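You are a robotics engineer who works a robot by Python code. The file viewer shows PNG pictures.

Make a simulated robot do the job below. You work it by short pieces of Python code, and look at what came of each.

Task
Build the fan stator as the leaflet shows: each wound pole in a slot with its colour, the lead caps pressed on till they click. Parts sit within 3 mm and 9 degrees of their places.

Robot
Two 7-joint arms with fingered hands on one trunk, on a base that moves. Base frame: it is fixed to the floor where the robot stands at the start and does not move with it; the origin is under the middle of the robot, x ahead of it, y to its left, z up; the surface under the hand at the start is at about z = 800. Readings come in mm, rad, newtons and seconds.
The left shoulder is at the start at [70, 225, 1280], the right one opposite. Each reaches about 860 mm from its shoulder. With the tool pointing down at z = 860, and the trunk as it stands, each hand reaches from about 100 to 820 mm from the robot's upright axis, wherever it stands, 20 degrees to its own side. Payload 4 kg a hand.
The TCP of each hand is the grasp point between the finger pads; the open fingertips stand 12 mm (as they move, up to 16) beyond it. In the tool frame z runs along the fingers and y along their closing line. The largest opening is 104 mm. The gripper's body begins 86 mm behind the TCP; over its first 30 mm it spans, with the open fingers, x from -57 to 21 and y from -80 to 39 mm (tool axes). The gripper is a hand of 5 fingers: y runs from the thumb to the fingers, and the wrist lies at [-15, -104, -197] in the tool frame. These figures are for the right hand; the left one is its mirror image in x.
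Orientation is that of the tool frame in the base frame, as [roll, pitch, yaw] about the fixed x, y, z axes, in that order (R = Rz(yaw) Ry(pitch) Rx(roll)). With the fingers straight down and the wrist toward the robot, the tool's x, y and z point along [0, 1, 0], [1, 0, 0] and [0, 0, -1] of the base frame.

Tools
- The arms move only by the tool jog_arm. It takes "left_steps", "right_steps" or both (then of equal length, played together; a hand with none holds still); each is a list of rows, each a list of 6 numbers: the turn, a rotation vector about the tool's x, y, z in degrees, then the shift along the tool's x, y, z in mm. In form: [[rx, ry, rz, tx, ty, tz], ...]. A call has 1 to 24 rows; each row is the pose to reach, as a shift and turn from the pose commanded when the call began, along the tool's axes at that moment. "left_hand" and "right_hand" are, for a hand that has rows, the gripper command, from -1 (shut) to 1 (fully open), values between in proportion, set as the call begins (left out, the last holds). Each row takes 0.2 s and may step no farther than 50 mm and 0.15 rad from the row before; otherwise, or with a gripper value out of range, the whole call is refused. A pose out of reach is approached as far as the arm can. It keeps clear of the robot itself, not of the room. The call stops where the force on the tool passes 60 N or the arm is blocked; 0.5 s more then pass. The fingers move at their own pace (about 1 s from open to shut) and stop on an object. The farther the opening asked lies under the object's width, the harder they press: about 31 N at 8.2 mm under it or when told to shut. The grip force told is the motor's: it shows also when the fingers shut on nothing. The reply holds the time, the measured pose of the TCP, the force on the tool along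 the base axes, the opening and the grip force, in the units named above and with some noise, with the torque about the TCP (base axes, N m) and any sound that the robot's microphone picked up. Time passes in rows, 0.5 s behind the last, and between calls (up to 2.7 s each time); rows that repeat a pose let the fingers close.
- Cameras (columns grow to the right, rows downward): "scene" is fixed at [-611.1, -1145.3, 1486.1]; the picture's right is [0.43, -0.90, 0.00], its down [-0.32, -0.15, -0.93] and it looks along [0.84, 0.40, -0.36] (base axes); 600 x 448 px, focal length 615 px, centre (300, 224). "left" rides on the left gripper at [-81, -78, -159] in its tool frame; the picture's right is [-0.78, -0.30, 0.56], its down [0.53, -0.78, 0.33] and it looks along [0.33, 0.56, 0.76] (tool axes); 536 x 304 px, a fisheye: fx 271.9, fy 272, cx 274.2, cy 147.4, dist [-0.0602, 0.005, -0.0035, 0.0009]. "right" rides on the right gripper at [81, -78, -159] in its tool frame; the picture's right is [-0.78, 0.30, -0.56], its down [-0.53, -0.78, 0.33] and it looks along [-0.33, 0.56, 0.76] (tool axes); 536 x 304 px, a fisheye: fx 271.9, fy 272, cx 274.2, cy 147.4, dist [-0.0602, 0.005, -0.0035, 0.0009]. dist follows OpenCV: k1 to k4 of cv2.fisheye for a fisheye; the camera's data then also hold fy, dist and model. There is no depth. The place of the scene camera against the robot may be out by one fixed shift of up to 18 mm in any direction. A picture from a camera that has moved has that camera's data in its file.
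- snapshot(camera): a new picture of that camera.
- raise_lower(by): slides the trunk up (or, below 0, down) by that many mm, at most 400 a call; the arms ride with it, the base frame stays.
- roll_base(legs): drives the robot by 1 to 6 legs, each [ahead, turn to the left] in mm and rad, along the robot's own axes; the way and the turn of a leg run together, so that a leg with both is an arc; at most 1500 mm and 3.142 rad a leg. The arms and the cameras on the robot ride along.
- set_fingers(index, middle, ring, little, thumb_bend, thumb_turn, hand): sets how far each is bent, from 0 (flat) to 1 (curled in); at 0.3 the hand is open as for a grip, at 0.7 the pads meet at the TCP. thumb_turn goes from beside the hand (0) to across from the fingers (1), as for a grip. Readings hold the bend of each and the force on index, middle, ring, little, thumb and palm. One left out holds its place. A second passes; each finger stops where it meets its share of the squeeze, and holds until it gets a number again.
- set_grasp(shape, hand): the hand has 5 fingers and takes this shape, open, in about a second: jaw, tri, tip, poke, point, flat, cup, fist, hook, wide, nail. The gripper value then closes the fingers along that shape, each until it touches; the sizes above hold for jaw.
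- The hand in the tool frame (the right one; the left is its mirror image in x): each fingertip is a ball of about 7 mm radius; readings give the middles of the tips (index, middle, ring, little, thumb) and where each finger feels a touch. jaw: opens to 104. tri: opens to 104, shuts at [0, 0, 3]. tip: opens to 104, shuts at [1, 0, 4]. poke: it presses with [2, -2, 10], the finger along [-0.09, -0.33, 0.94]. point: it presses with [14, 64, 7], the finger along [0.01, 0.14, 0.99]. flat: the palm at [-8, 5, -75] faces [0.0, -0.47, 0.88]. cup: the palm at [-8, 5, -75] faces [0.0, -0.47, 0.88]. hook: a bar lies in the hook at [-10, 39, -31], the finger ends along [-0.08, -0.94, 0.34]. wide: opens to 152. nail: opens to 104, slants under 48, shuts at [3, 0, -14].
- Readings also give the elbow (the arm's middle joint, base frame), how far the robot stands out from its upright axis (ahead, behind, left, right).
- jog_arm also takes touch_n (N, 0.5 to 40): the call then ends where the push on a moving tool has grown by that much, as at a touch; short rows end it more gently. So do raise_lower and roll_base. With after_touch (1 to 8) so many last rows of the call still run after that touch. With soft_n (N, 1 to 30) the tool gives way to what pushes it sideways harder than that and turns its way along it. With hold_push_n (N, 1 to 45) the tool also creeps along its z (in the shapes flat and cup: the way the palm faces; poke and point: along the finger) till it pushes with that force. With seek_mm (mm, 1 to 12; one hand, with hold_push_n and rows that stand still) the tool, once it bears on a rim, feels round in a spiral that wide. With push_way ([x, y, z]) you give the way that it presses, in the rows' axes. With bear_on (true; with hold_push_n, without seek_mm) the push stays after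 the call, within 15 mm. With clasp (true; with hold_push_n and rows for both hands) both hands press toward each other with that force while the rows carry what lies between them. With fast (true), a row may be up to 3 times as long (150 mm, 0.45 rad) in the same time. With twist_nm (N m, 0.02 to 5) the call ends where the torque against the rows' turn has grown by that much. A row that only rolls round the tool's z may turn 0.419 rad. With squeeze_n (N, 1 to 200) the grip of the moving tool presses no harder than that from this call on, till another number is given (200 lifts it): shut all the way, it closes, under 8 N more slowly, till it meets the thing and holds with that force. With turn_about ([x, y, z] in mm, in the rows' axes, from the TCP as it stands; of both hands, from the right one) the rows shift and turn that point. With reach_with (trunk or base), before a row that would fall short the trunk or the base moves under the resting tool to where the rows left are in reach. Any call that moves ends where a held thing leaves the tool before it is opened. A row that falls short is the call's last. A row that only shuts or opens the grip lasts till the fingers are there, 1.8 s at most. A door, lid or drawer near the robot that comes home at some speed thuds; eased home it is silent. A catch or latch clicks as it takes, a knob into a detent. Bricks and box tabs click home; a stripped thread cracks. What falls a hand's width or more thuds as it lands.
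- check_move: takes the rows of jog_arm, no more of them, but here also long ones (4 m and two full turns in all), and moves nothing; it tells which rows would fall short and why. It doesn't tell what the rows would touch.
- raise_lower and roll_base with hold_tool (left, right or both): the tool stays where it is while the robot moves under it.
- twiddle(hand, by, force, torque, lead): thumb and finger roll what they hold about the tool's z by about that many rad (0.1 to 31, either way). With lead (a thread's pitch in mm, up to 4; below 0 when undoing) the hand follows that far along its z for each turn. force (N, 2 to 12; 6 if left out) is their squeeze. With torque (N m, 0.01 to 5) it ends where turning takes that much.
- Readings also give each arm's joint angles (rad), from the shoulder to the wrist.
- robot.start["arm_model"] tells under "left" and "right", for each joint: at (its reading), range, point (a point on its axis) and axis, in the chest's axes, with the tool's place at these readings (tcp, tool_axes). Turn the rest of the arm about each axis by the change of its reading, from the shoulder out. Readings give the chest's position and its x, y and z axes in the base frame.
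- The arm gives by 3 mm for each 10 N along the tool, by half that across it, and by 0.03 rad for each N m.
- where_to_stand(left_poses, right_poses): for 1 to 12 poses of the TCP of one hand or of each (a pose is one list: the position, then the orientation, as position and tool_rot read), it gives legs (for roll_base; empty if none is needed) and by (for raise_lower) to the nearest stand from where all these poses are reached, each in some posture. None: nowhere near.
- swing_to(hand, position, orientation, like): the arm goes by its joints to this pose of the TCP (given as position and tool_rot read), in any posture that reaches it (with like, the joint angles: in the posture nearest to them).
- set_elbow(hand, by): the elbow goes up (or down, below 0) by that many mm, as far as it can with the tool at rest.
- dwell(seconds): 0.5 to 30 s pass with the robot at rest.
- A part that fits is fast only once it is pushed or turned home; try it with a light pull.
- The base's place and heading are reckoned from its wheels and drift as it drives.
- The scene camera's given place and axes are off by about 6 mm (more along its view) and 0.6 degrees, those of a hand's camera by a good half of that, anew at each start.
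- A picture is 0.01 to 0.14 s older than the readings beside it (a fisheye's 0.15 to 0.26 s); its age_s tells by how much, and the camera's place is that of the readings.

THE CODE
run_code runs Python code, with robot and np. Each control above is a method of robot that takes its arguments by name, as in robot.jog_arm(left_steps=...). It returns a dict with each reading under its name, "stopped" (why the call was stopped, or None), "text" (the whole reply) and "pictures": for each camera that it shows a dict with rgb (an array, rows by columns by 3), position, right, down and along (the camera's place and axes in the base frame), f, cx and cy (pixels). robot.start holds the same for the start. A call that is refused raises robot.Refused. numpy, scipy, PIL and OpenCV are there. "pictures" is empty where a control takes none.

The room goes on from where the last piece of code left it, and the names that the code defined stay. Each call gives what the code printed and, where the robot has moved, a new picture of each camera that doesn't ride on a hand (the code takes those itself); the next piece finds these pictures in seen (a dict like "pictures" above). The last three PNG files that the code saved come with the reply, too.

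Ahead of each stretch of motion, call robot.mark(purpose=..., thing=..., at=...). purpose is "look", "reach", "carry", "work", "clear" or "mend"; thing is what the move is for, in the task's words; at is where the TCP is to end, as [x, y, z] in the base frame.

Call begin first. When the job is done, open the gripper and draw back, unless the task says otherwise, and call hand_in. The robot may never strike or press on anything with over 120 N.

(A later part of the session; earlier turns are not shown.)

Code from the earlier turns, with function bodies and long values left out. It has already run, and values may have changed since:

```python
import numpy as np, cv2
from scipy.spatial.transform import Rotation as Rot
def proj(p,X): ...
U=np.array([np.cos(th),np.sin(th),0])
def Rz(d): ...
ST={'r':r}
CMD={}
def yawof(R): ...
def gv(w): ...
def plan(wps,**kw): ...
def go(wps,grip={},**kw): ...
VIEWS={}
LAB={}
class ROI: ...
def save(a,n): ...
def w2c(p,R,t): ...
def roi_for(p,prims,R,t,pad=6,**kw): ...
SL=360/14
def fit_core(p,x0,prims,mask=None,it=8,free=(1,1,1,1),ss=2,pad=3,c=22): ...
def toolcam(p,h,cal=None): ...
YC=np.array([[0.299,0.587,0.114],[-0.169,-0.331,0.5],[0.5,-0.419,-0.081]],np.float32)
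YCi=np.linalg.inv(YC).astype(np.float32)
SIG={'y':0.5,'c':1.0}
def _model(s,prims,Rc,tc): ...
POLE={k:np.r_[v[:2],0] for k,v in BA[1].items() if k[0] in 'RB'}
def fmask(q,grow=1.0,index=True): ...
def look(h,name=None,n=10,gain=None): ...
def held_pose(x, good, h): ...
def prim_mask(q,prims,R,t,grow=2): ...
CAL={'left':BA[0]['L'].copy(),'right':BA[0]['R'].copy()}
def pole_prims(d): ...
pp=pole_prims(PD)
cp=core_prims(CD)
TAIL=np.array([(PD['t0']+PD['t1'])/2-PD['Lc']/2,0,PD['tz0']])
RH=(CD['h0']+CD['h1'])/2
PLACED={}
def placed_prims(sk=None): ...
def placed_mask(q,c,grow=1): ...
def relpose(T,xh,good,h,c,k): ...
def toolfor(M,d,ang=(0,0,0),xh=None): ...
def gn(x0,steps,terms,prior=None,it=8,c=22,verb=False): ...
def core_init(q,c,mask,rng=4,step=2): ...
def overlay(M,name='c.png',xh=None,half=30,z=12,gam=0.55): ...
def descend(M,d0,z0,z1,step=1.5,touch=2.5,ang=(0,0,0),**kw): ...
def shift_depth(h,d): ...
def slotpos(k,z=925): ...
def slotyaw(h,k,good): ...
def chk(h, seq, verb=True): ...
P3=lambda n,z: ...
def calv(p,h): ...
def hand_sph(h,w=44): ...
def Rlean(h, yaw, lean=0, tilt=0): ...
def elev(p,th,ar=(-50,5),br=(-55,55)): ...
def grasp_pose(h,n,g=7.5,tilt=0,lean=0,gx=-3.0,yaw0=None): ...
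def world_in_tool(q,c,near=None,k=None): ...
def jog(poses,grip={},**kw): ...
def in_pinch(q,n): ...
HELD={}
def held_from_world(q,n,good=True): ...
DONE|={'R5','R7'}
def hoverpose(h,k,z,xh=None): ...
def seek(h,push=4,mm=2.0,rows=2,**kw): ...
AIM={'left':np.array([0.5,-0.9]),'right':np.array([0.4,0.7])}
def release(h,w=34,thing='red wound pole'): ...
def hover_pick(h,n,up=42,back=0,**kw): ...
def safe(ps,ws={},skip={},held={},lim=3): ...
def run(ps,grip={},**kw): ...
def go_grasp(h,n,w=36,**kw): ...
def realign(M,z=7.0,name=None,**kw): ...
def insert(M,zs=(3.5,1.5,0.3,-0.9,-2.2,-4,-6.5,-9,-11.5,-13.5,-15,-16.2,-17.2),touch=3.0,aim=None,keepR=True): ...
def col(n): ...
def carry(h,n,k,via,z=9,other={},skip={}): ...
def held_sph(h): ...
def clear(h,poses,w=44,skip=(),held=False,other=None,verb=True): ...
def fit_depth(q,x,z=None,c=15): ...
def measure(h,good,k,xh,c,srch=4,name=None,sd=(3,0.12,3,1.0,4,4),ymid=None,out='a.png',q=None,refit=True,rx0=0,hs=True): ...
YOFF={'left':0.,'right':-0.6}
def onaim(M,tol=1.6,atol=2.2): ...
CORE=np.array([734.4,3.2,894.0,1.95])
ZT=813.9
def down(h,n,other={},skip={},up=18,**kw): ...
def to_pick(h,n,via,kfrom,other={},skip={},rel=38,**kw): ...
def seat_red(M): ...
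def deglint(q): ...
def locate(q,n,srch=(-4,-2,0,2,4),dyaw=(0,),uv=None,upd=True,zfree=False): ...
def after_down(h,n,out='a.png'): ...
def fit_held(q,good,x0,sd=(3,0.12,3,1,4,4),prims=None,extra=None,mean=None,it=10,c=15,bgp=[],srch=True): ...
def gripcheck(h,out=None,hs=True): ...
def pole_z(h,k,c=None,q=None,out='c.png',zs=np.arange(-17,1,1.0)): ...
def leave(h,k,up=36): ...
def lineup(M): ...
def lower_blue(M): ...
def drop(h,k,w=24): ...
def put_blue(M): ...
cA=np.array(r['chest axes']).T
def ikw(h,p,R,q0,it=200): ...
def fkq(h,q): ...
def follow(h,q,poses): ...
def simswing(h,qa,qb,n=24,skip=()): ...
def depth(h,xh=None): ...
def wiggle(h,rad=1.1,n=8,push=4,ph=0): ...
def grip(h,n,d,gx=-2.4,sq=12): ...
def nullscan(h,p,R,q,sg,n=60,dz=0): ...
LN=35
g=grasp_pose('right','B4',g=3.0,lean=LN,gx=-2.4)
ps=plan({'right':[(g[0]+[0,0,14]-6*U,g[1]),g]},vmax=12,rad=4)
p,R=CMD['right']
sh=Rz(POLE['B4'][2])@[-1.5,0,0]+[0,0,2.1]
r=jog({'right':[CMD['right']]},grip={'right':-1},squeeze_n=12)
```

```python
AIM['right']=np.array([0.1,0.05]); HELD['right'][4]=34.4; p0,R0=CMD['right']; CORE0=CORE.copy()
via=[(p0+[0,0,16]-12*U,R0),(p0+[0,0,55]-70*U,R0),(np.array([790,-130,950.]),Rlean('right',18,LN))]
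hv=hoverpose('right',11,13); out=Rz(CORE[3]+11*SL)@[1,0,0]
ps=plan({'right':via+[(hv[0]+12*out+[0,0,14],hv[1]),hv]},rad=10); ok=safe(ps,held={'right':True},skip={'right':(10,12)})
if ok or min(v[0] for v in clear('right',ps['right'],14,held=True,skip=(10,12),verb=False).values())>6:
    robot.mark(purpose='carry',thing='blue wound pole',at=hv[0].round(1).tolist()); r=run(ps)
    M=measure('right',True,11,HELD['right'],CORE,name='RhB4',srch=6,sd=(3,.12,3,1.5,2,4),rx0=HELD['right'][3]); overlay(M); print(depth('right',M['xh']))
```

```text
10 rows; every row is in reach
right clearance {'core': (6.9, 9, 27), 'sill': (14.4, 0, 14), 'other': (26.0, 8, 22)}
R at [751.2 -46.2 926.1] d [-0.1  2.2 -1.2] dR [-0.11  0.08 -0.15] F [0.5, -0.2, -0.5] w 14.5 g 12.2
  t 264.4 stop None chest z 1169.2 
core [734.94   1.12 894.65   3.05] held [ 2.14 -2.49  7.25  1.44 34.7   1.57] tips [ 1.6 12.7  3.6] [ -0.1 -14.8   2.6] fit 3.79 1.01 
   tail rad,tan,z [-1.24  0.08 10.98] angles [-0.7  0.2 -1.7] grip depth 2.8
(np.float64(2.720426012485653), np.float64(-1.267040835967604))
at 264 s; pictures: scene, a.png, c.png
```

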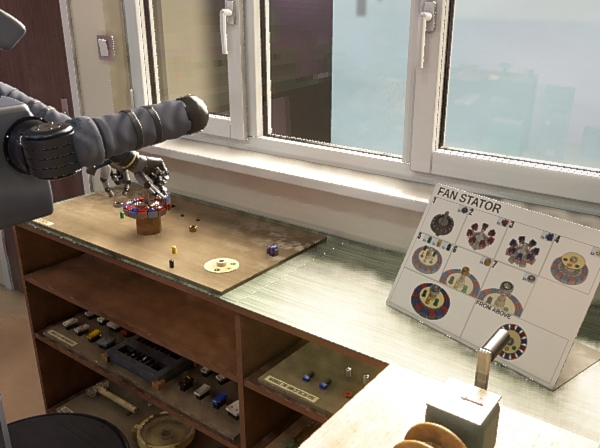

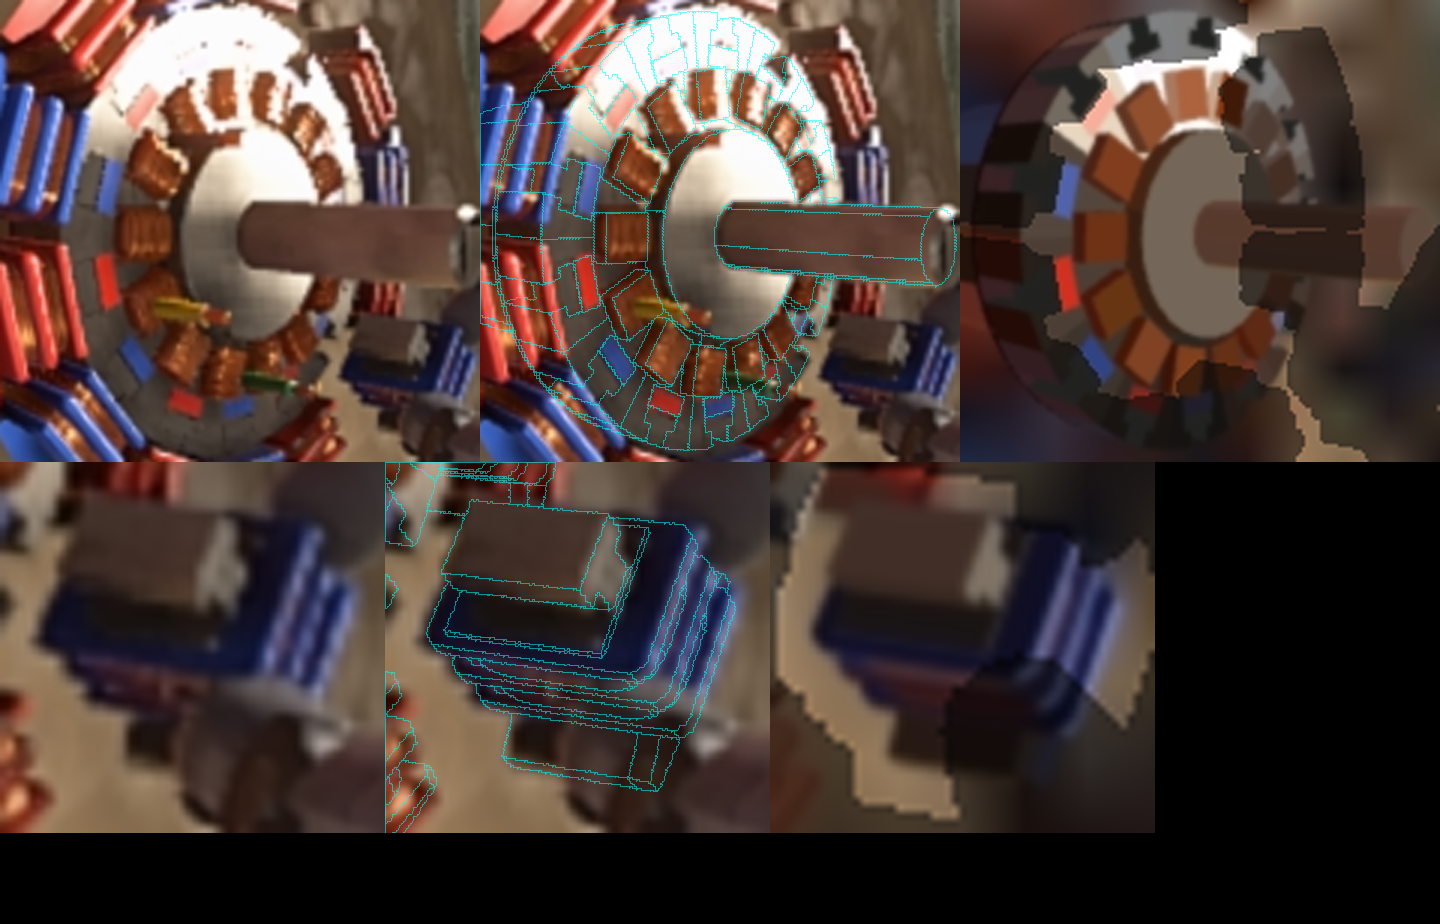

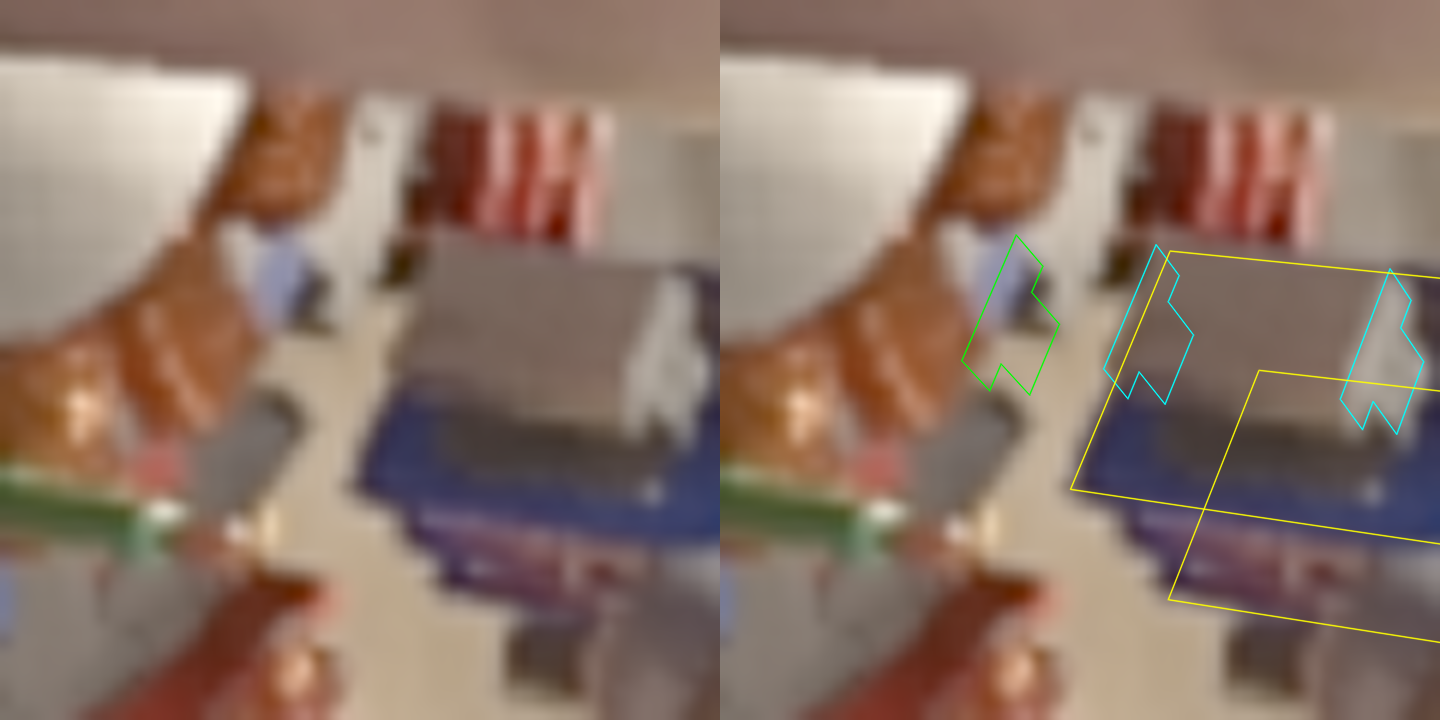

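```python
import time
def fit_asm(q,c,mask,prims=None,tilt_sd=0.4,it=8,t0=(0,0)):
    prims=prims or cp[:-2]+placed_prims(); g=1-cv2.dilate((np.clip(q['rgb'],0,255).min(2)>200).astype(np.uint8),np.ones((3,3),np.uint8))
    Rf=lambda x:Rot.from_rotvec(np.radians([x[4],x[5],0])).as_matrix()@Rz(x[3])
    roi=roi_for(q,prims,Rz(c[3]),c[:3],pad=3,mask=mask*g,ss=2,bg=20); x0=np.r_[c,t0]
    x,f,C=gn(x0,[.3,.3,.5,.5,.4,.4],[(roi,lambda x:(prims,*w2c(q,Rf(x),x[:3])),range(6))],prior=lambda x:4*x[4:]/tilt_sd,it=it,c=15)
    return x,f/roi.m.sum(),roi,Rf(x)
q=M['q']; t=toolcam(q,'right',CAL['right']); base=fmask(q)*prim_mask(t,pp,*held_pose(M['xh'],True,'right'),grow=2)
t0=time.time(); x,f,roi,Rc=fit_asm(q,np.r_[M['c'][:3],2.2],base); print(x.round(2),f,time.time()-t0); save(roi.view(2),'a.png')
def rel6(T,xh,h,x,Rc,k):
    Rh,thd=held_pose(xh,True,h); Rw=T[1]@Rh; tw=T[0]+T[1]@thd; A=Rc@Rz(k*SL)
    return A.T@(tw+Rw@TAIL-x[:3])-[RH,0,0],Rot.from_matrix(A.T@Rw).as_rotvec(degrees=True)
print(rel6(q['T'],M['xh'],'right',x,Rc,11))
v=roi.view(5); w_=v.shape[1]//3; save(v[:,w_:2*w_],'b.png')
```

```text
[733.15   2.39 897.34   1.82  -0.39  -0.41] 1.6885128333638724 302.89282417297363
(array([0.48767952, 2.39465059, 7.92465691]), array([-0.99220973,  0.70112531, -0.42847234]))
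at 264 s; pictures: a.png, b.png
```

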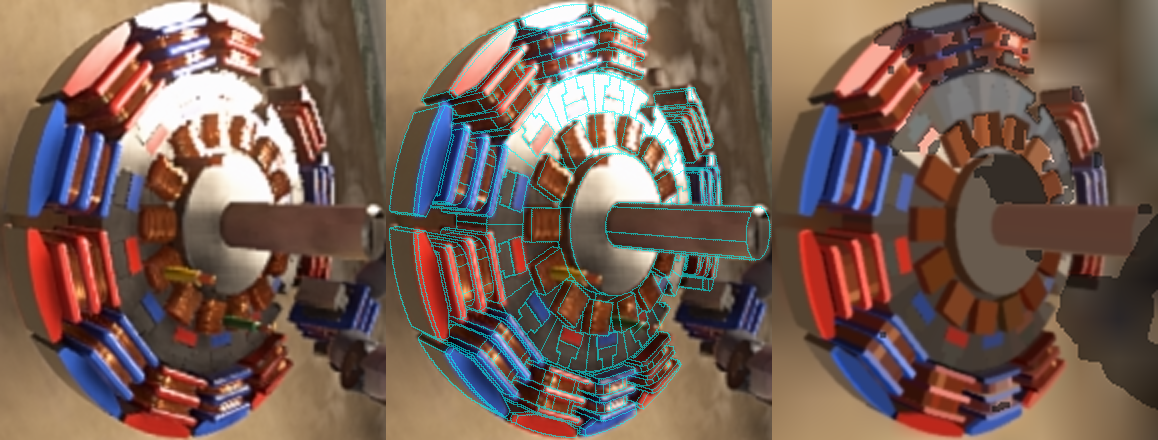

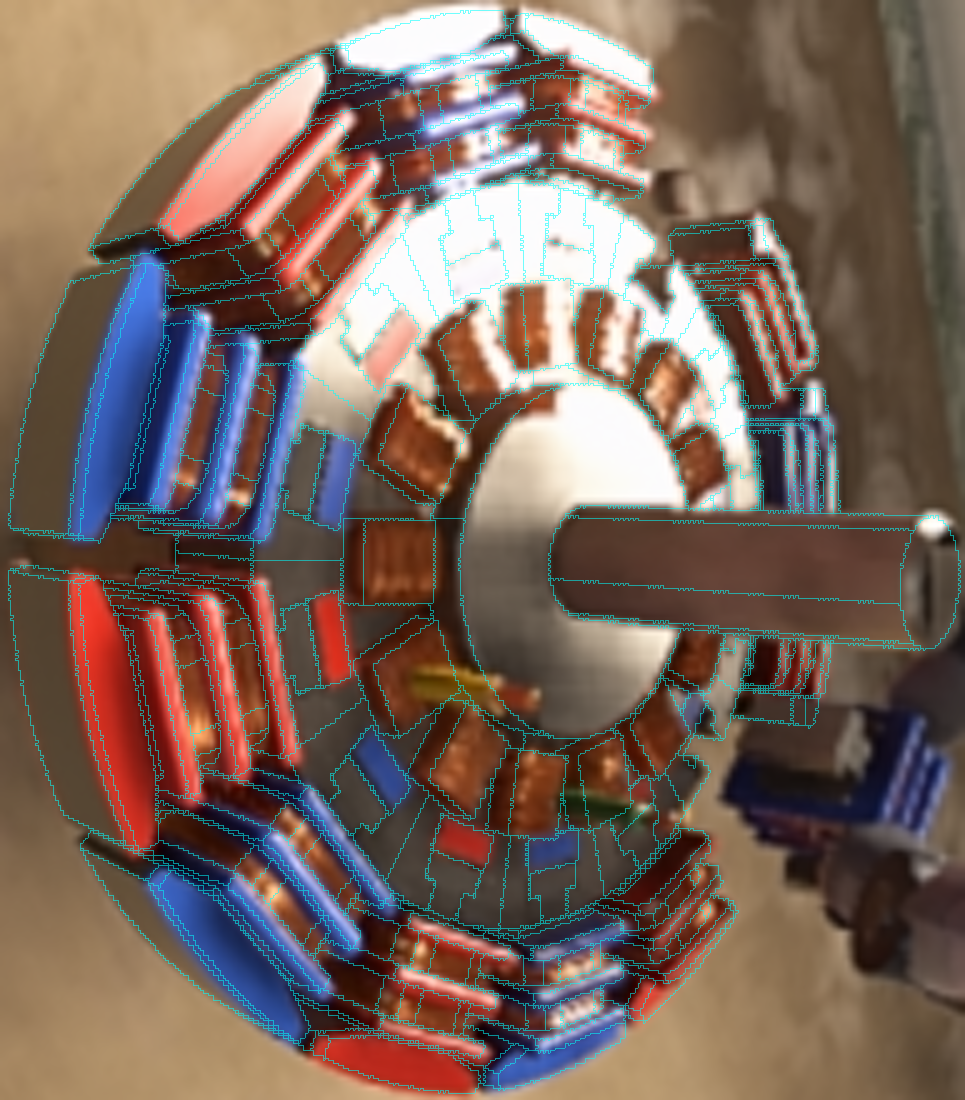

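```python
import scipy.sparse as sp
def _blurmat(n,sig):
    return sp.csr_matrix(np.where(np.abs(K_:=cv2.GaussianBlur(np.eye(n,dtype=np.float32),(1,int(2*np.ceil(3*sig)+1)),sigmaX=0,sigmaY=sig,borderType=cv2.BORDER_REPLICATE))>2e-3,K_,0))
def _model2(s,prims,Rc,tc):
    if s.w*s.h<6000: return _model(s,prims,Rc,tc)
    Lb=s.labels(prims,Rc,tc); cnt=np.bincount(Lb.ravel(),minlength=len(LAB)+1); cnt[0]=1; ids=np.nonzero(cnt)[0]; mp=np.zeros(len(cnt),np.int64); mp[ids]=np.arange(len(ids)); K=len(ids); n=s.w*s.h
    if not hasattr(s,'BM'):
        s.BM={}
        for k in 'yc':
            B=sp.kron(_blurmat(s.h,SIG[k]),_blurmat(s.w,SIG[k]),format='csr'); s.BM[k]=(sp.diags(1/np.asarray(B.sum(1)).ravel())@B).astype(np.float32).tocsr()
        s.Bs=sp.csr_matrix(s.B)
    C0=sp.csr_matrix((np.full(Lb.size,1/s.ss**2,np.float32),(s.pix.ravel(),mp[Lb].ravel())),shape=(n,K)); Y=s.I@YC.T; out=np.zeros_like(Y)
    for k,ch in (('y',[0]),('c',[1,2])):
        C=(s.BM[k]@C0).tocsc(); A=sp.hstack([C[:,1:],sp.diags(C[:,0].toarray().ravel())@s.Bs],format='csr'); Aw=sp.diags(s.W)@A
        G=(Aw.T@A).toarray().astype(float); b=(Aw.T@Y[:,ch]).astype(float); pri=(A.T@Y[:,ch])/(np.asarray(A.sum(0)).T+1e-6); lam=s.ridge*10
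        out[:,ch]=A@np.linalg.solve(G+lam*np.eye(len(G)),b+lam*pri).astype(np.float32)
    s.M=out@YCi.T; s.Lb=Lb; s.cov=1-C0[:,0].toarray().ravel(); return s.M
ROI.model=_model2
t0=time.time(); x1,f,roi,Rc1=fit_asm(q,np.r_[x[:4]],base,t0=x[4:]); print(x1.round(2),f,time.time()-t0, rel6(q['T'],M['xh'],'right',x1,Rc1,11))
P_=dict(PLACED)
for nm,k,drop_ in (('RhB6',13,(13,)),('RhB3',7,(13,5,7))):
    qq=VIEWS[nm]; PLACED.clear(); PLACED.update({a:0. for a in P_ if a not in drop_})
    m=fmask(qq)*prim_mask(toolcam(qq,'right',CAL['right']),pp,*held_pose(np.array([-1.5,-2.5,7,0,0,0]),True,'right'),grow=5)
    c=core_init(qq,CORE,m*placed_mask(qq,CORE,3),4,2); c,f,rc,C=fit_core(qq,np.array(c,float),cp,mask=m*placed_mask(qq,c),it=8,c=18)
    x2,f2,roi,R2=fit_asm(qq,c,m); A2=Rz(c[3]+k*SL); print(nm,c.round(2),x2.round(2),'slot moves',(A2.T@(x2[:3]+R2@Rz(k*SL)@[RH,0,0]-c[:3])-[RH,0,0]).round(2))
PLACED.clear(); PLACED.update(P_)
```

```text
[732.95   2.6  897.69   1.77  -0.36  -0.32] 1.628518415399381 8.557949542999268 (array([0.7274457 , 2.55196051, 7.6241244 ]), array([-0.90888638,  0.6437142 , -0.38646389]))
RhB6 [736.73  -0.52 896.02   1.95] [736.5   -0.76 896.8    1.88   0.37   0.06] slot moves [-0.12 -0.36  0.63]
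RhB3 [735.28   5.07 895.23   1.97] [735.36   5.81 897.11   1.9    0.16  -0.  ] slot moves [-0.1  -0.79  1.88]
at 264 s; pictures: none, as the robot has not moved
```

```python
def measure2(h,k,xh,c,name=None,hs=False,sd=(3,.12,3,1.0,1.5,4),out='a.png'):
    q=look(h,name); t=toolcam(q,h,CAL[h]); tips=np.array(q['r'][h+'_fingertips']); xh=np.array(xh,float)
    base=fmask(q)*prim_mask(t,pp,*held_pose(xh,True,h),grow=2)
    x,f,roi,Rc=fit_asm(q,c,base); A=Rc@Rz(k*SL); c=np.r_[x[:3]+A@[RH,0,0]-Rz(x[3]+k*SL)@[RH,0,0],x[3]]
    mean=xh.copy(); mean[1]=(tips[0,1]+tips[4,1])/2+YOFF[h]
    x2,f2,rh,C=fit_held(q,True,xh,sd=sd,mean=mean,bgp=world_in_tool(q,c),srch=hs); d,a=relpose(q['T'],x2,True,h,c,k)
    print('core',x.round(2),'held',x2.round(2),'tips',tips[0],tips[4],'fit',round(f,2),'\n   tail',d.round(2),'angles',a.round(1),'depth',np.round(depth(h,x2),1))
    M=dict(q=q,c=c,xh=x2,d=d,a=a,h=h,good=True,k=k); overlay(M); save(rh.view(7),out); return M
A_=Rc1@Rz(11*SL); M['c']=np.r_[x1[:3]+A_@[RH,0,0]-Rz(x1[3]+11*SL)@[RH,0,0],x1[3]]; M['d'],M['a']=relpose(q['T'],M['xh'],True,'right',M['c'],11)
AIM['right']=np.array([1.3,0.7])
p,R=toolfor(M,np.array([1.5,0.75,6.0])); robot.mark(purpose='carry',thing='blue wound pole',at=p.round(1).tolist())
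r=go({'right':[(p,R)]},vmax=8,nmin=1); M=measure2('right',11,M['xh'],M['c'])
```

```text
R at [750.1 -48.5 924.2] d [ 0.5  0.5 -1.3] dR [-0.14  0.12 -0.29] F [-0.5, -0.3, -0.3] w 14.5 g 12.1
  t 265.3 stop None chest z 1169.2 
core [732.69   3.06 897.08   1.91   0.15  -0.01] held [ 2.3  -2.51  6.97  1.31 34.95  1.43] tips [ 1.6 12.7  3.6] [ -0.1 -14.8   2.6] fit 1.6 
   tail [1.54 0.93 6.83] angles [-0.   0.2 -0.2] depth [ 2.9 -1. ]
at 265 s; pictures: scene, c.png, a.png
```

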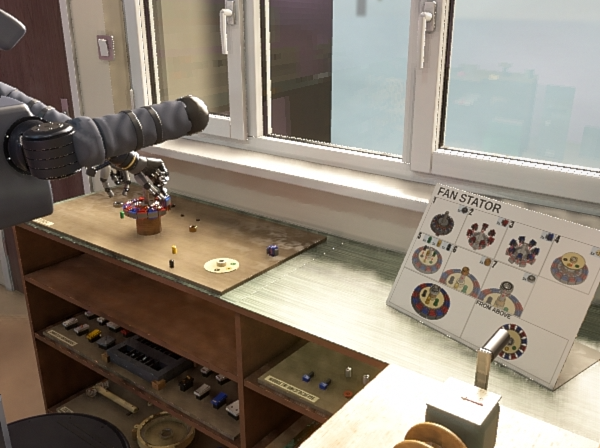

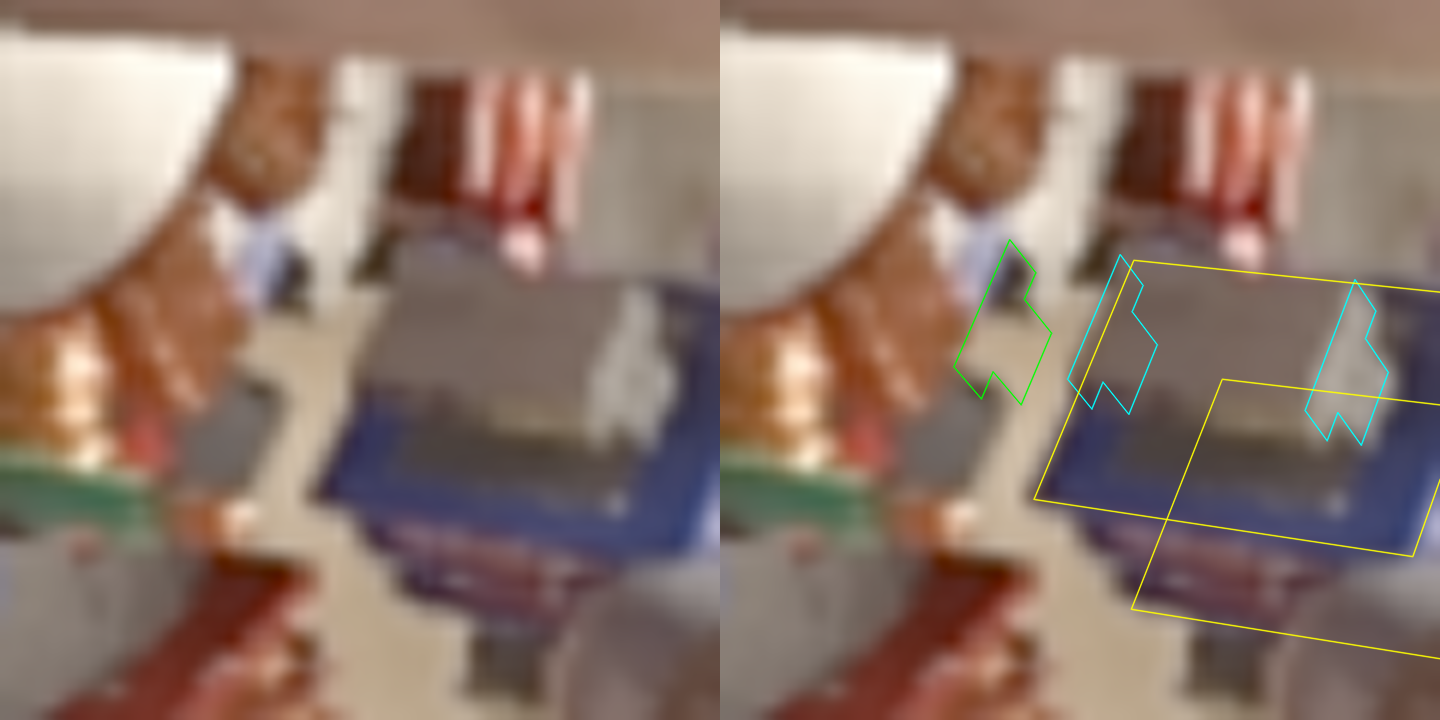

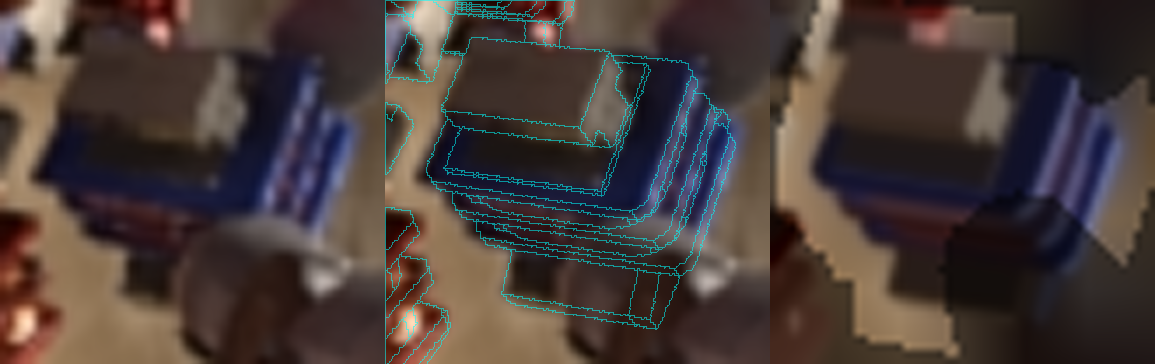

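```python
r,z=insert(M,zs=(4.5,3,1.5,0.3,-0.9,-2.2,-3.5,-4.7,-6,-7.2,-8.5),touch=4.0); print(r['right_finger forces'],r.get('right_touch'))
M=measure2('right',11,M['xh'],M['c'])
```

```text
R at [748.9 -48.5 910.4] d [-0.5  0.1  0.6] dR [-0.05  0.12 -0.24] F [0.2, 0.2, 0.3] w 14.5 g 12.3
  t 267.9 stop None chest z 1169.2 
  tail z about -8.5 torque [-0.01, 0.04, -0.01] tips [1.6, 12.7, 3.6] [-0.1, -14.8, 2.6]
[11.3, 0.0, 0.0, 0.1, 12.2, 0.1] [[1.1, 8.7, 4.3], None, None, None, [1.1, -9.6, 3.6]]
core [732.91   3.77 895.13   2.     0.19  -0.3 ] held [ 2.3  -2.44  7.2   1.23 37.35  2.46] tips [ 1.6 12.7  3.6] [ -0.1 -14.8   2.6] fit 1.52 
   tail [ 1.46  0.5  -5.93] angles [ 0.3  2.5 -1.3] depth [ 2.7 -1.3]
at 268 s; pictures: scene, c.png, a.png
```

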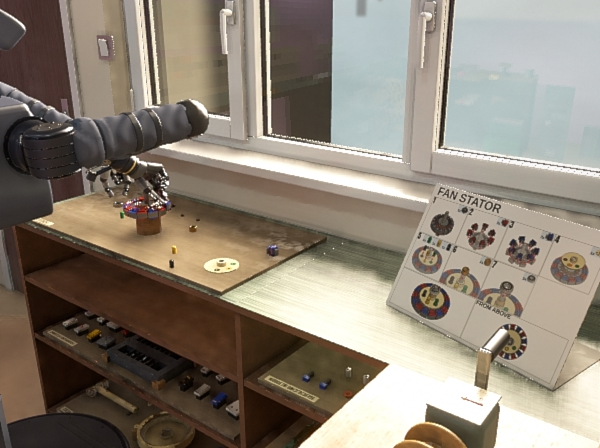

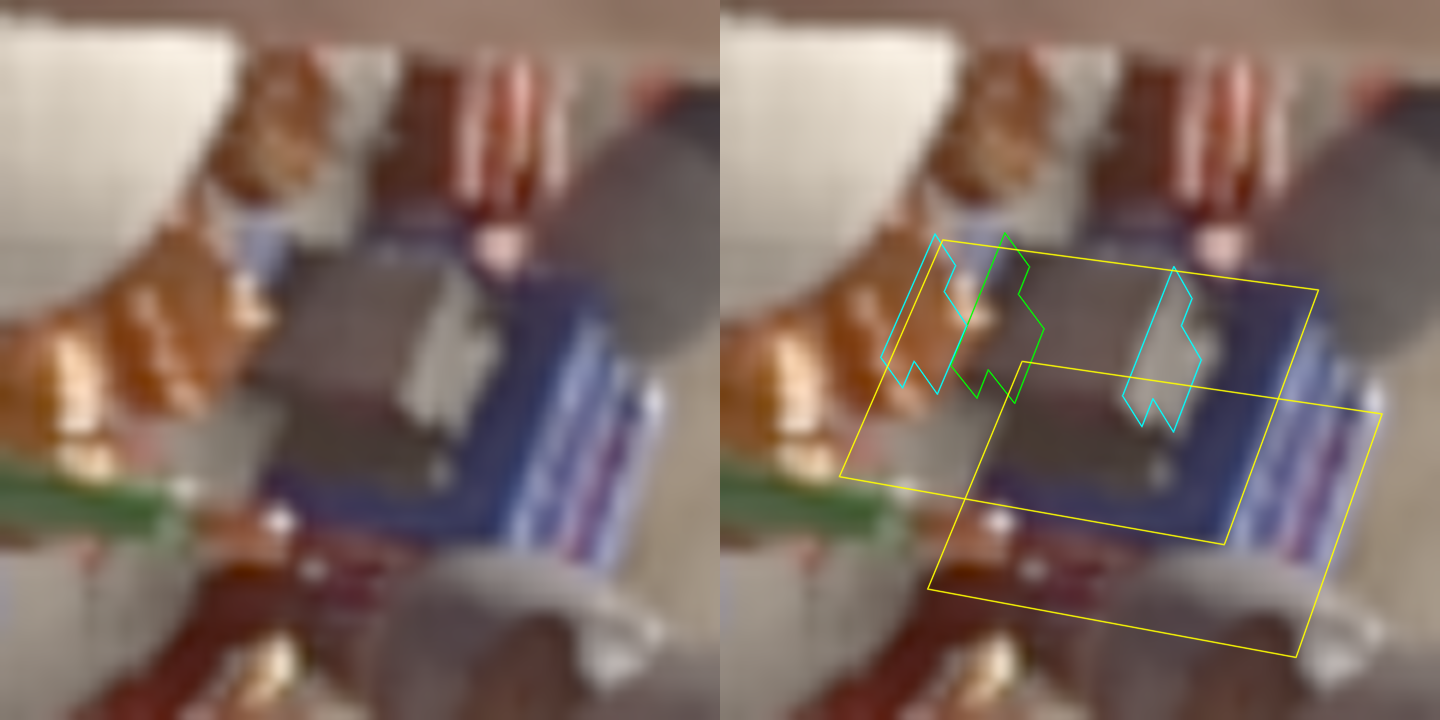

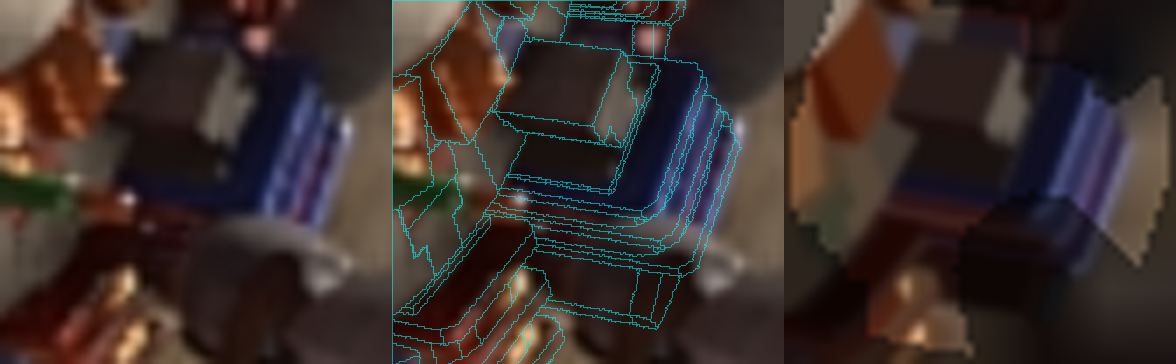

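```python
q=drop('right',11)
for nm in ('RpB6','RgB6'):
    qq=VIEWS[nm]; print(nm,proj(qq,np.r_[POLE['B7'][:2],ZT+13]))
roi=locate(VIEWS['RpB6'],'B7',srch=(-9,-6,-3,0,3,6,9),dyaw=(-20,-10,0,10,20),upd=False); save(roi.view(6),'a.png')
```

```text
R at [749.  -48.7 910.4] d [-0.3 -0.1  0.4] dR [-0.03 -0.05 -0.02] F [0.06, 0.27, 0.65] w 21.9 g 0.1
  t 268.9 stop None chest z 1169.2 
RpB6 [292.04364555 290.37144021]
RgB6 [331.4670075  295.40123141]
B7 [ 730.9 -419.8   70.3] moved [ 0.9 -2.8  0.3] fit 0.79
at 269 s; pictures: scene, b.png, a.png
```

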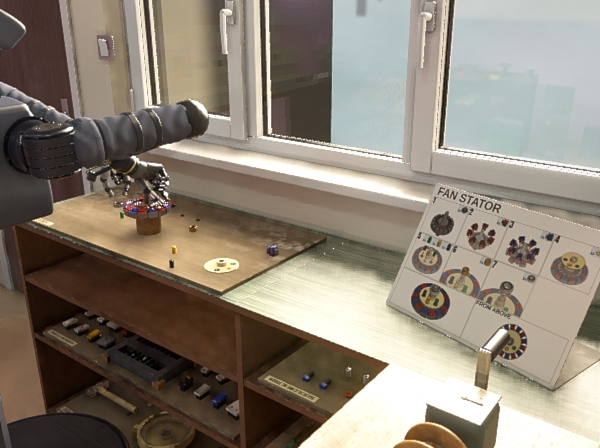

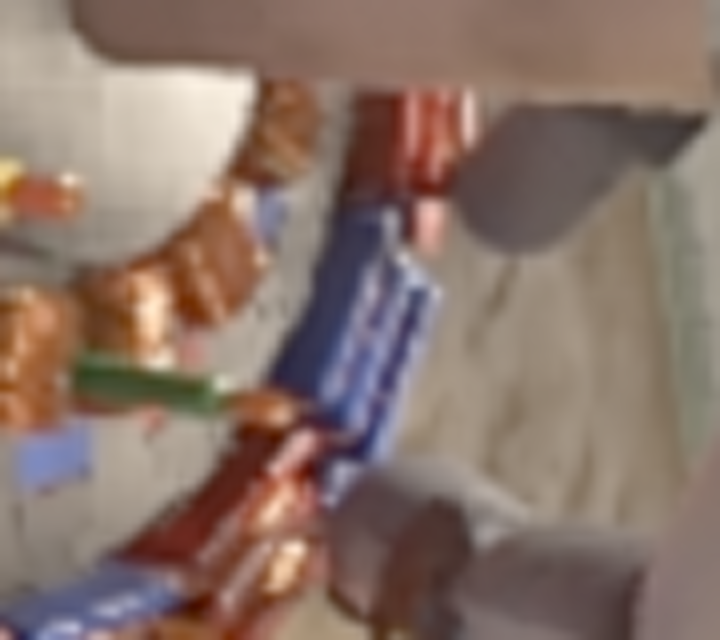

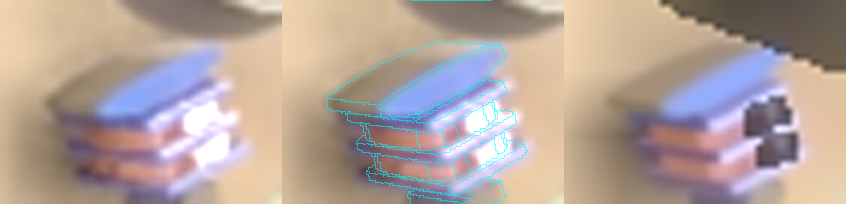

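```python
PLACED[11]=0.; VIEWS['Rlead']=q; POLE['B7']=np.array([730.9,-419.8,70.3]); YOFF['right']=-0.6; AIM['right']=np.array([0.8,0.85])
r=ST['r']; cpos=np.array(r['chest position'])
for lean in (0,-10,10):
    g=grasp_pose('right','B7',g=3.2,lean=lean,gx=-2.4); hv=hover_pick('right','B7',up=42,g=3.2,lean=lean,gx=-2.4)
    w=leave('right',11)+[(np.array([755,-150,960.]),Rlean('right',50,20)),(np.array([745,-300,940.]),Rlean('right',110,8)),hv]
    Rk=Rlean('right',CORE[3]+SL+90,lean); pk=slotpos(1,925)
    w2=[g,(g[0]+[0,0,45],g[1]),(np.array([790,-200,950.]),Rlean('right',138,lean)),(pk+[25,-10,25],Rk),(pk,Rk),(pk-[0,0,16],Rk)]
    ps=plan({'right':w+w2},rad=8); print(lean,safe(ps,skip={'right':(10,11,12,0,2,'B7')}))
    if lean==0:
        qq=np.array(r['right_joint angles'])
        for i,(p,R) in enumerate(ps['right']):
            qq,e,Ps=ikw('right',p,R,qq)
            if i%3==0: print(i,p.round(),round(yawof(R)),qq.round(2),round(e,1),(cpos+cA@Ps[3]).round(),(cpos+cA@Ps[5]).round())
```

```text
36 rows; every row is in reach
right clearance {'core': (9.2, 35, 0), 'k3': (10.7, 35, 0), 'k13': (10.8, 35, 15), 'other': (26.2, 0, 22)}
0 True
0 [750. -51. 934.] 16 [ 1.71  0.28 -1.92  2.04  0.75 -1.6   1.2 ] 0.0 [ 596. -276. 1206.] [ 619.   16. 1103.]
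3 [ 753. -107.  954.] 35 [ 1.79  0.68 -1.93  2.16  0.8  -1.11  0.79] 0.2 [ 517. -384. 1222.] [ 626. -106. 1139.]
6 [ 754. -168.  958.] 57 [ 1.91  0.95 -2.04  2.03  1.39 -0.64 -0.11] 0.0 [ 441. -436. 1229.] [ 657. -227. 1151.]
9 [ 750. -225.  950.] 80 [ 1.81  1.02 -1.95  1.75  2.11 -0.85 -1.18] 0.4 [ 424. -448. 1206.] [ 700. -316. 1148.]
12 [ 746. -281.  942.] 103 [ 1.7   0.95 -1.87  1.39  2.34 -1.3  -1.76] 0.1 [ 449. -437. 1191.] [ 752. -385. 1141.]
15 [ 740. -337.  922.] 125 [ 1.64  0.8  -1.88  1.04  2.31 -1.67 -2.22] 0.0 [ 491. -411. 1180.] [ 796. -423. 1122.]
18 [ 733. -392.  896.] 148 [ 1.58  0.66 -1.95  0.75  2.14 -1.9  -2.72] 0.0 [ 527. -380. 1165.] [ 824. -439. 1095.]
21 [ 729. -421.  860.] 160 [ 1.44  0.62 -1.76  0.64  1.83 -1.96 -2.95] 6.0 [ 534. -369. 1130.] [ 829. -439. 1059.]
24 [ 755. -325.  913.] 151 [ 1.58  0.56 -1.86  0.82  2.12 -1.92 -2.56] 0.0 [ 548. -357. 1168.] [ 854. -363. 1111.]
27 [ 789. -205.  948.] 139 [ 1.62  0.43 -1.79  0.89  2.27 -1.81 -2.13] 0.0 [ 574. -322. 1181.] [ 877. -263. 1146.]
30 [800. -77. 950.] 127 [ 1.62  0.3  -1.76  1.    2.34 -1.56 -1.75] 0.0 [ 595. -283. 1181.] [ 874. -152. 1147.]
33 [786.  28. 927.] 118 [ 1.6   0.19 -1.77  1.13  2.33 -1.29 -1.47] 0.0 [ 608. -249. 1174.] [ 848.  -58. 1124.]
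36 rows; every row is in reach
right clearance {'core': (8.8, 35, 0), 'k3': (10.2, 35, 0), 'k13': (10.5, 35, 15), 'other': (26.1, 0, 22)}
-10 True
36 rows; right hand would fall short: row 14, 15 (row 14: joint 6, 7 at its end (1 is at the shoulder); short by 16.0 mm and 0.07 rad; another posture of the arm reaches the last pose; with reach_with the robot looks for a place from which the rows are in reach)
right clearance {'core': (9.7, 35, 0), 'k3': (11.1, 35, 0), 'k13': (11.2, 35, 15), 'other': (26.2, 0, 22)}
10 False
at 269 s; pictures: scene
```

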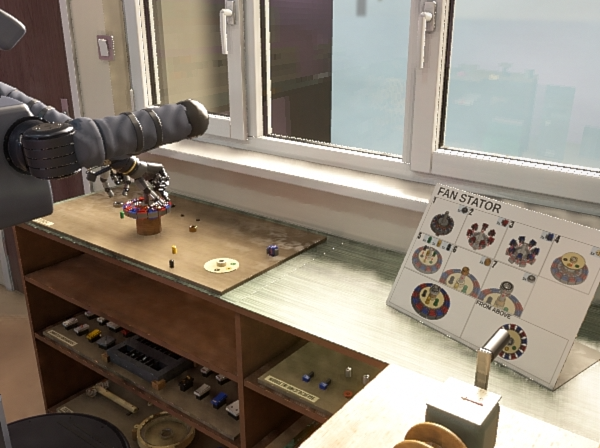

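```python
LN=-10
hv=hover_pick('right','B7',up=36,g=3.2,lean=LN,gx=-2.4)
w=leave('right',11)+[(np.array([755,-150,960.]),Rlean('right',50,20)),(np.array([745,-300,940.]),Rlean('right',110,2)),hv]
ps=plan({'right':w},rad=14)
if safe(ps,skip={'right':(10,11,12)}):
    robot.mark(purpose='reach',thing='blue wound pole',at=hv[0].round(1).tolist())
    r=run(ps,grip={'right':gv(36)}); print(r['right_joint angles'])
    q=look('right','RpB7'); roi=locate(q,'B7',srch=(-6,-3,0,3,6),dyaw=(-5,0,5)); save(roi.view(6),'a.png'); save(np.clip(cv2.resize(q['rgb'],None,fx=2,fy=2),0,255).astype(np.uint8),'c.png')
```

```text
22 rows; every row is in reach
right clearance {'other': (26.1, 0, 22)}
R at [ 730.  -419.9  874.7] d [ 1.   0.5 -1.4] dR [ 0.02 -0.13  0.35] F [0.1, 0.5, -0.5] w 35.6 g 0.0
  t 273.8 stop None chest z 1167.9 
[1.538, 0.543, -2.011, 0.651, 1.918, -1.941, -2.871]
B7 [ 733.1 -417.9   70.4] moved [2.2 1.9 0.1] fit 0.46
at 274 s; pictures: scene, a.png, c.png
```

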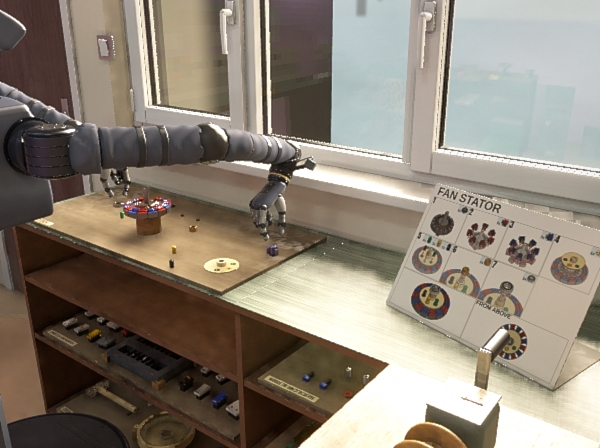

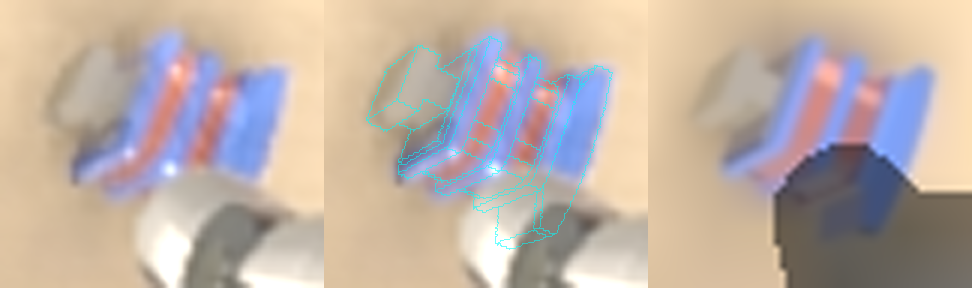

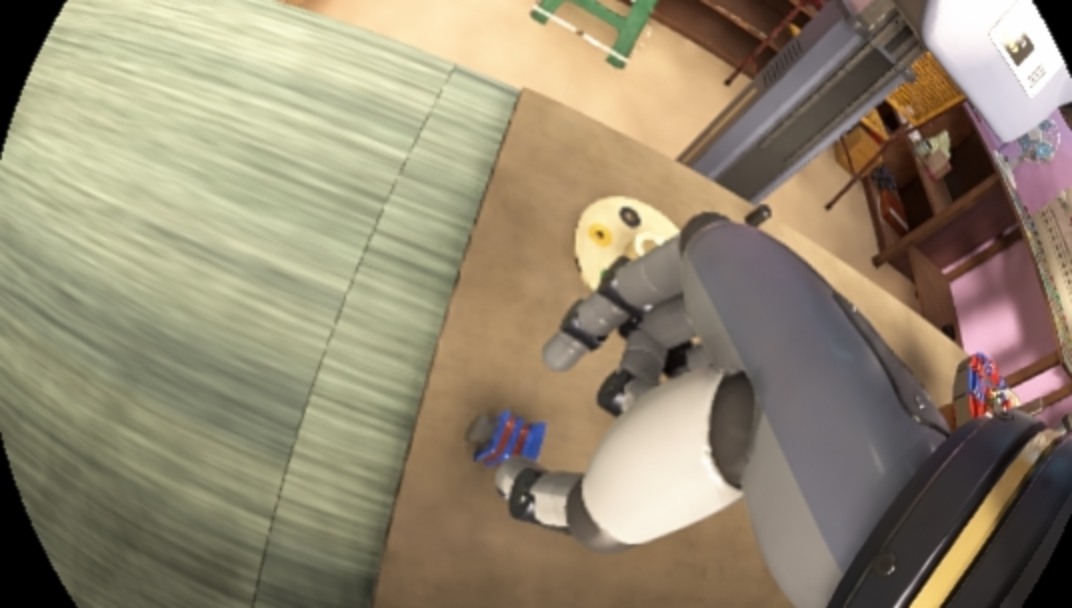

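```python
g=grasp_pose('right','B7',g=3.0,lean=LN,gx=-2.4); ps=plan({'right':[(g[0]+[0,0,18],g[1]),g]},vmax=16,rad=6)
if safe(ps,skip={'right':('B7',)}):
    robot.mark(purpose='reach',thing='blue wound pole',at=g[0].round(1).tolist()); r=run(ps); print(r['right_joint angles']); d,roi=after_down('right','B7','a.png')
    if abs(d[0]+2.4)<3 and abs(d[1])<3.5 and 1.8<d[2]<4.3:
        ok=grip('right','B7',d); gripcheck('right','b.png'); print(ok,depth('right'))
```

```text
5 rows; every row is in reach
right clearance {}
R at [ 733.6 -419.6  841.1] d [ 2.4 -1.1  0.8] dR [-0.01 -0.17  0.21] F [0.0, 0.7, -1.0] w 35.6 g 0.1
  t 275.3 stop None chest z 1167.9 
[1.456, 0.487, -1.995, 0.534, 1.897, -1.906, -2.923]
B7 [ 734.3 -417.3   70.5] moved [1.2 0.7 0.2] fit 0.71
  pinch at pole x -3.5 y 0.1, 2.7 under its top; yaw off -0.1
at 275 s; pictures: scene, a.png
```

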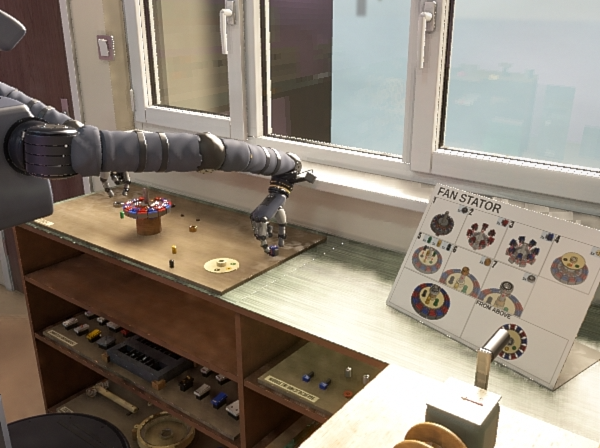

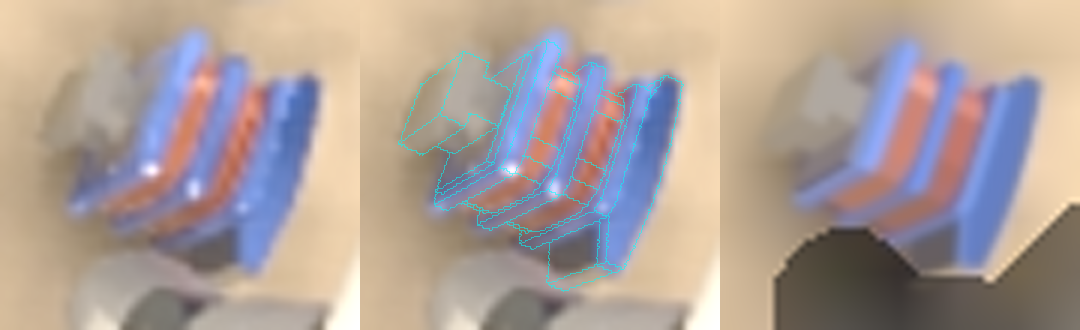

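```python
ok=grip('right','B7',d); gripcheck('right','b.png'); print(ok,depth('right'))
```

```text
R at [ 733.3 -419.6  840.5] d [ 1.4 -0.8  0. ] dR [-0.04  0.01  0.04] F [-0.09, 0.1, -0.06] w 12.2 g 11.6
  t 277.0 stop None chest z 1167.9 
  tips [1.1, 11.1, 3.5] [0.1, -16.5, 2.3] touch [[0.9, 7.4, 4.8], None, None, None, [0.3, -12.6, 3.0]]
right held [-3.39 -3.3   7.68 -0.33 -9.87 -2.26] tips [ 1.1 11.1  3.5] [  0.1 -16.5   2.3] depth 2.2 fit 0.47
True (np.float64(1.5558800593984223), np.float64(-3.0854696417063243))
at 277 s; pictures: scene, b.png
```

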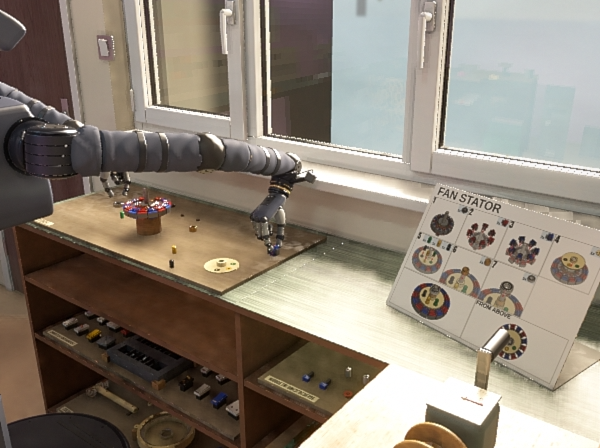

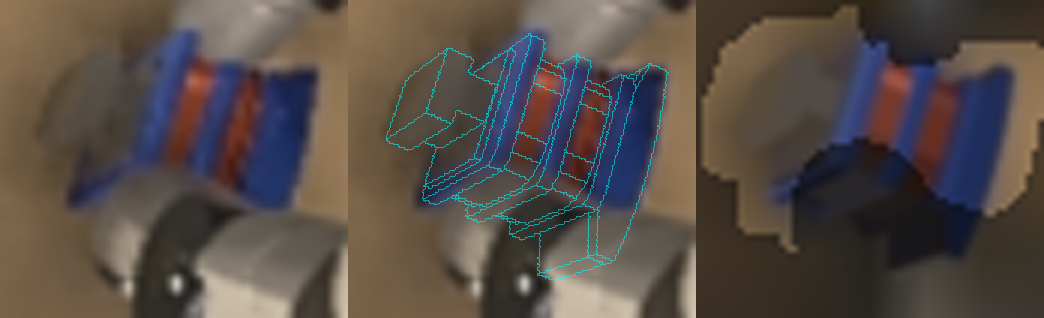

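```python
p0,R0=CMD['right']; AIM['right']=np.array([0.55,0.85])
via=[(p0+[0,3,45],R0),(np.array([790,-200,950.]),Rlean('right',138,LN))]
M=carry('right','B7',1,via,z=11,skip={'right':(0,2)})
if M and ST['r']['right_width']>8:
    M=lineup(M); print(depth('right',M['xh']))
```

```text
15 rows; every row is in reach
right clearance {'core': (5.2, 14, 27)}
R at [783.3  31.5 927. ] d [ 3.5  0.6 -0.4] dR [-0.08  0.12  0.06] F [-0.4, 0.3, -0.6] w 12.8 g 11.7
  t 280.3 stop None chest z 1167.9 
core [734.03  -0.76 894.13   1.84] held [-3.27 -2.83  7.84  1.59 -7.88 -3.19] tips [ 1.6 12.1  3.8] [  0.1 -16.5   2.3] fit 2.62 0.68 
   tail rad,tan,z [ 2.56  2.87 11.12] angles [-1.8  2.1  1.3] grip depth 2.2
R at [781.1  26.5 923.4] d [ 1.3 -0.7  0.7] dR [-0.15  0.23 -0.1 ] F [0.0, -0.3, -0.7] w 12.8 g 12.1
  t 281.2 stop None chest z 1167.5 
core [735.86   1.17 895.23   1.64] held [-3.44 -2.81  8.06  1.39 -7.82 -3.49] tips [ 1.6 12.1  3.8] [  0.1 -16.5   2.3] fit 2.62 0.7 
   tail rad,tan,z [-1.64 -0.22  4.81] angles [0.2 0.2 0.4] grip depth 1.9
R at [782.5  28.7 923.1] d [ 0.9 -0.2 -0.9] dR [ 0.16 -0.06 -0.06] F [0.8, -0.7, 0.1] w 12.8 g 11.8
  t 281.9 stop None chest z 1167.4 
core [736.08   2.65 894.86   1.74] held [-3.41 -2.81  8.02  1.43 -7.74 -3.41] tips [ 1.6 12.1  3.8] [  0.1 -16.5   2.3] fit 2.66 0.68 
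   tail rad,tan,z [-0.08 -0.47  6.21] angles [ 0.   0.  -0.2] grip depth 2.0
(np.float64(1.4299820626215123), np.float64(-3.5160307252511793))
at 282 s; pictures: scene, a.png, b.png, c.png
```

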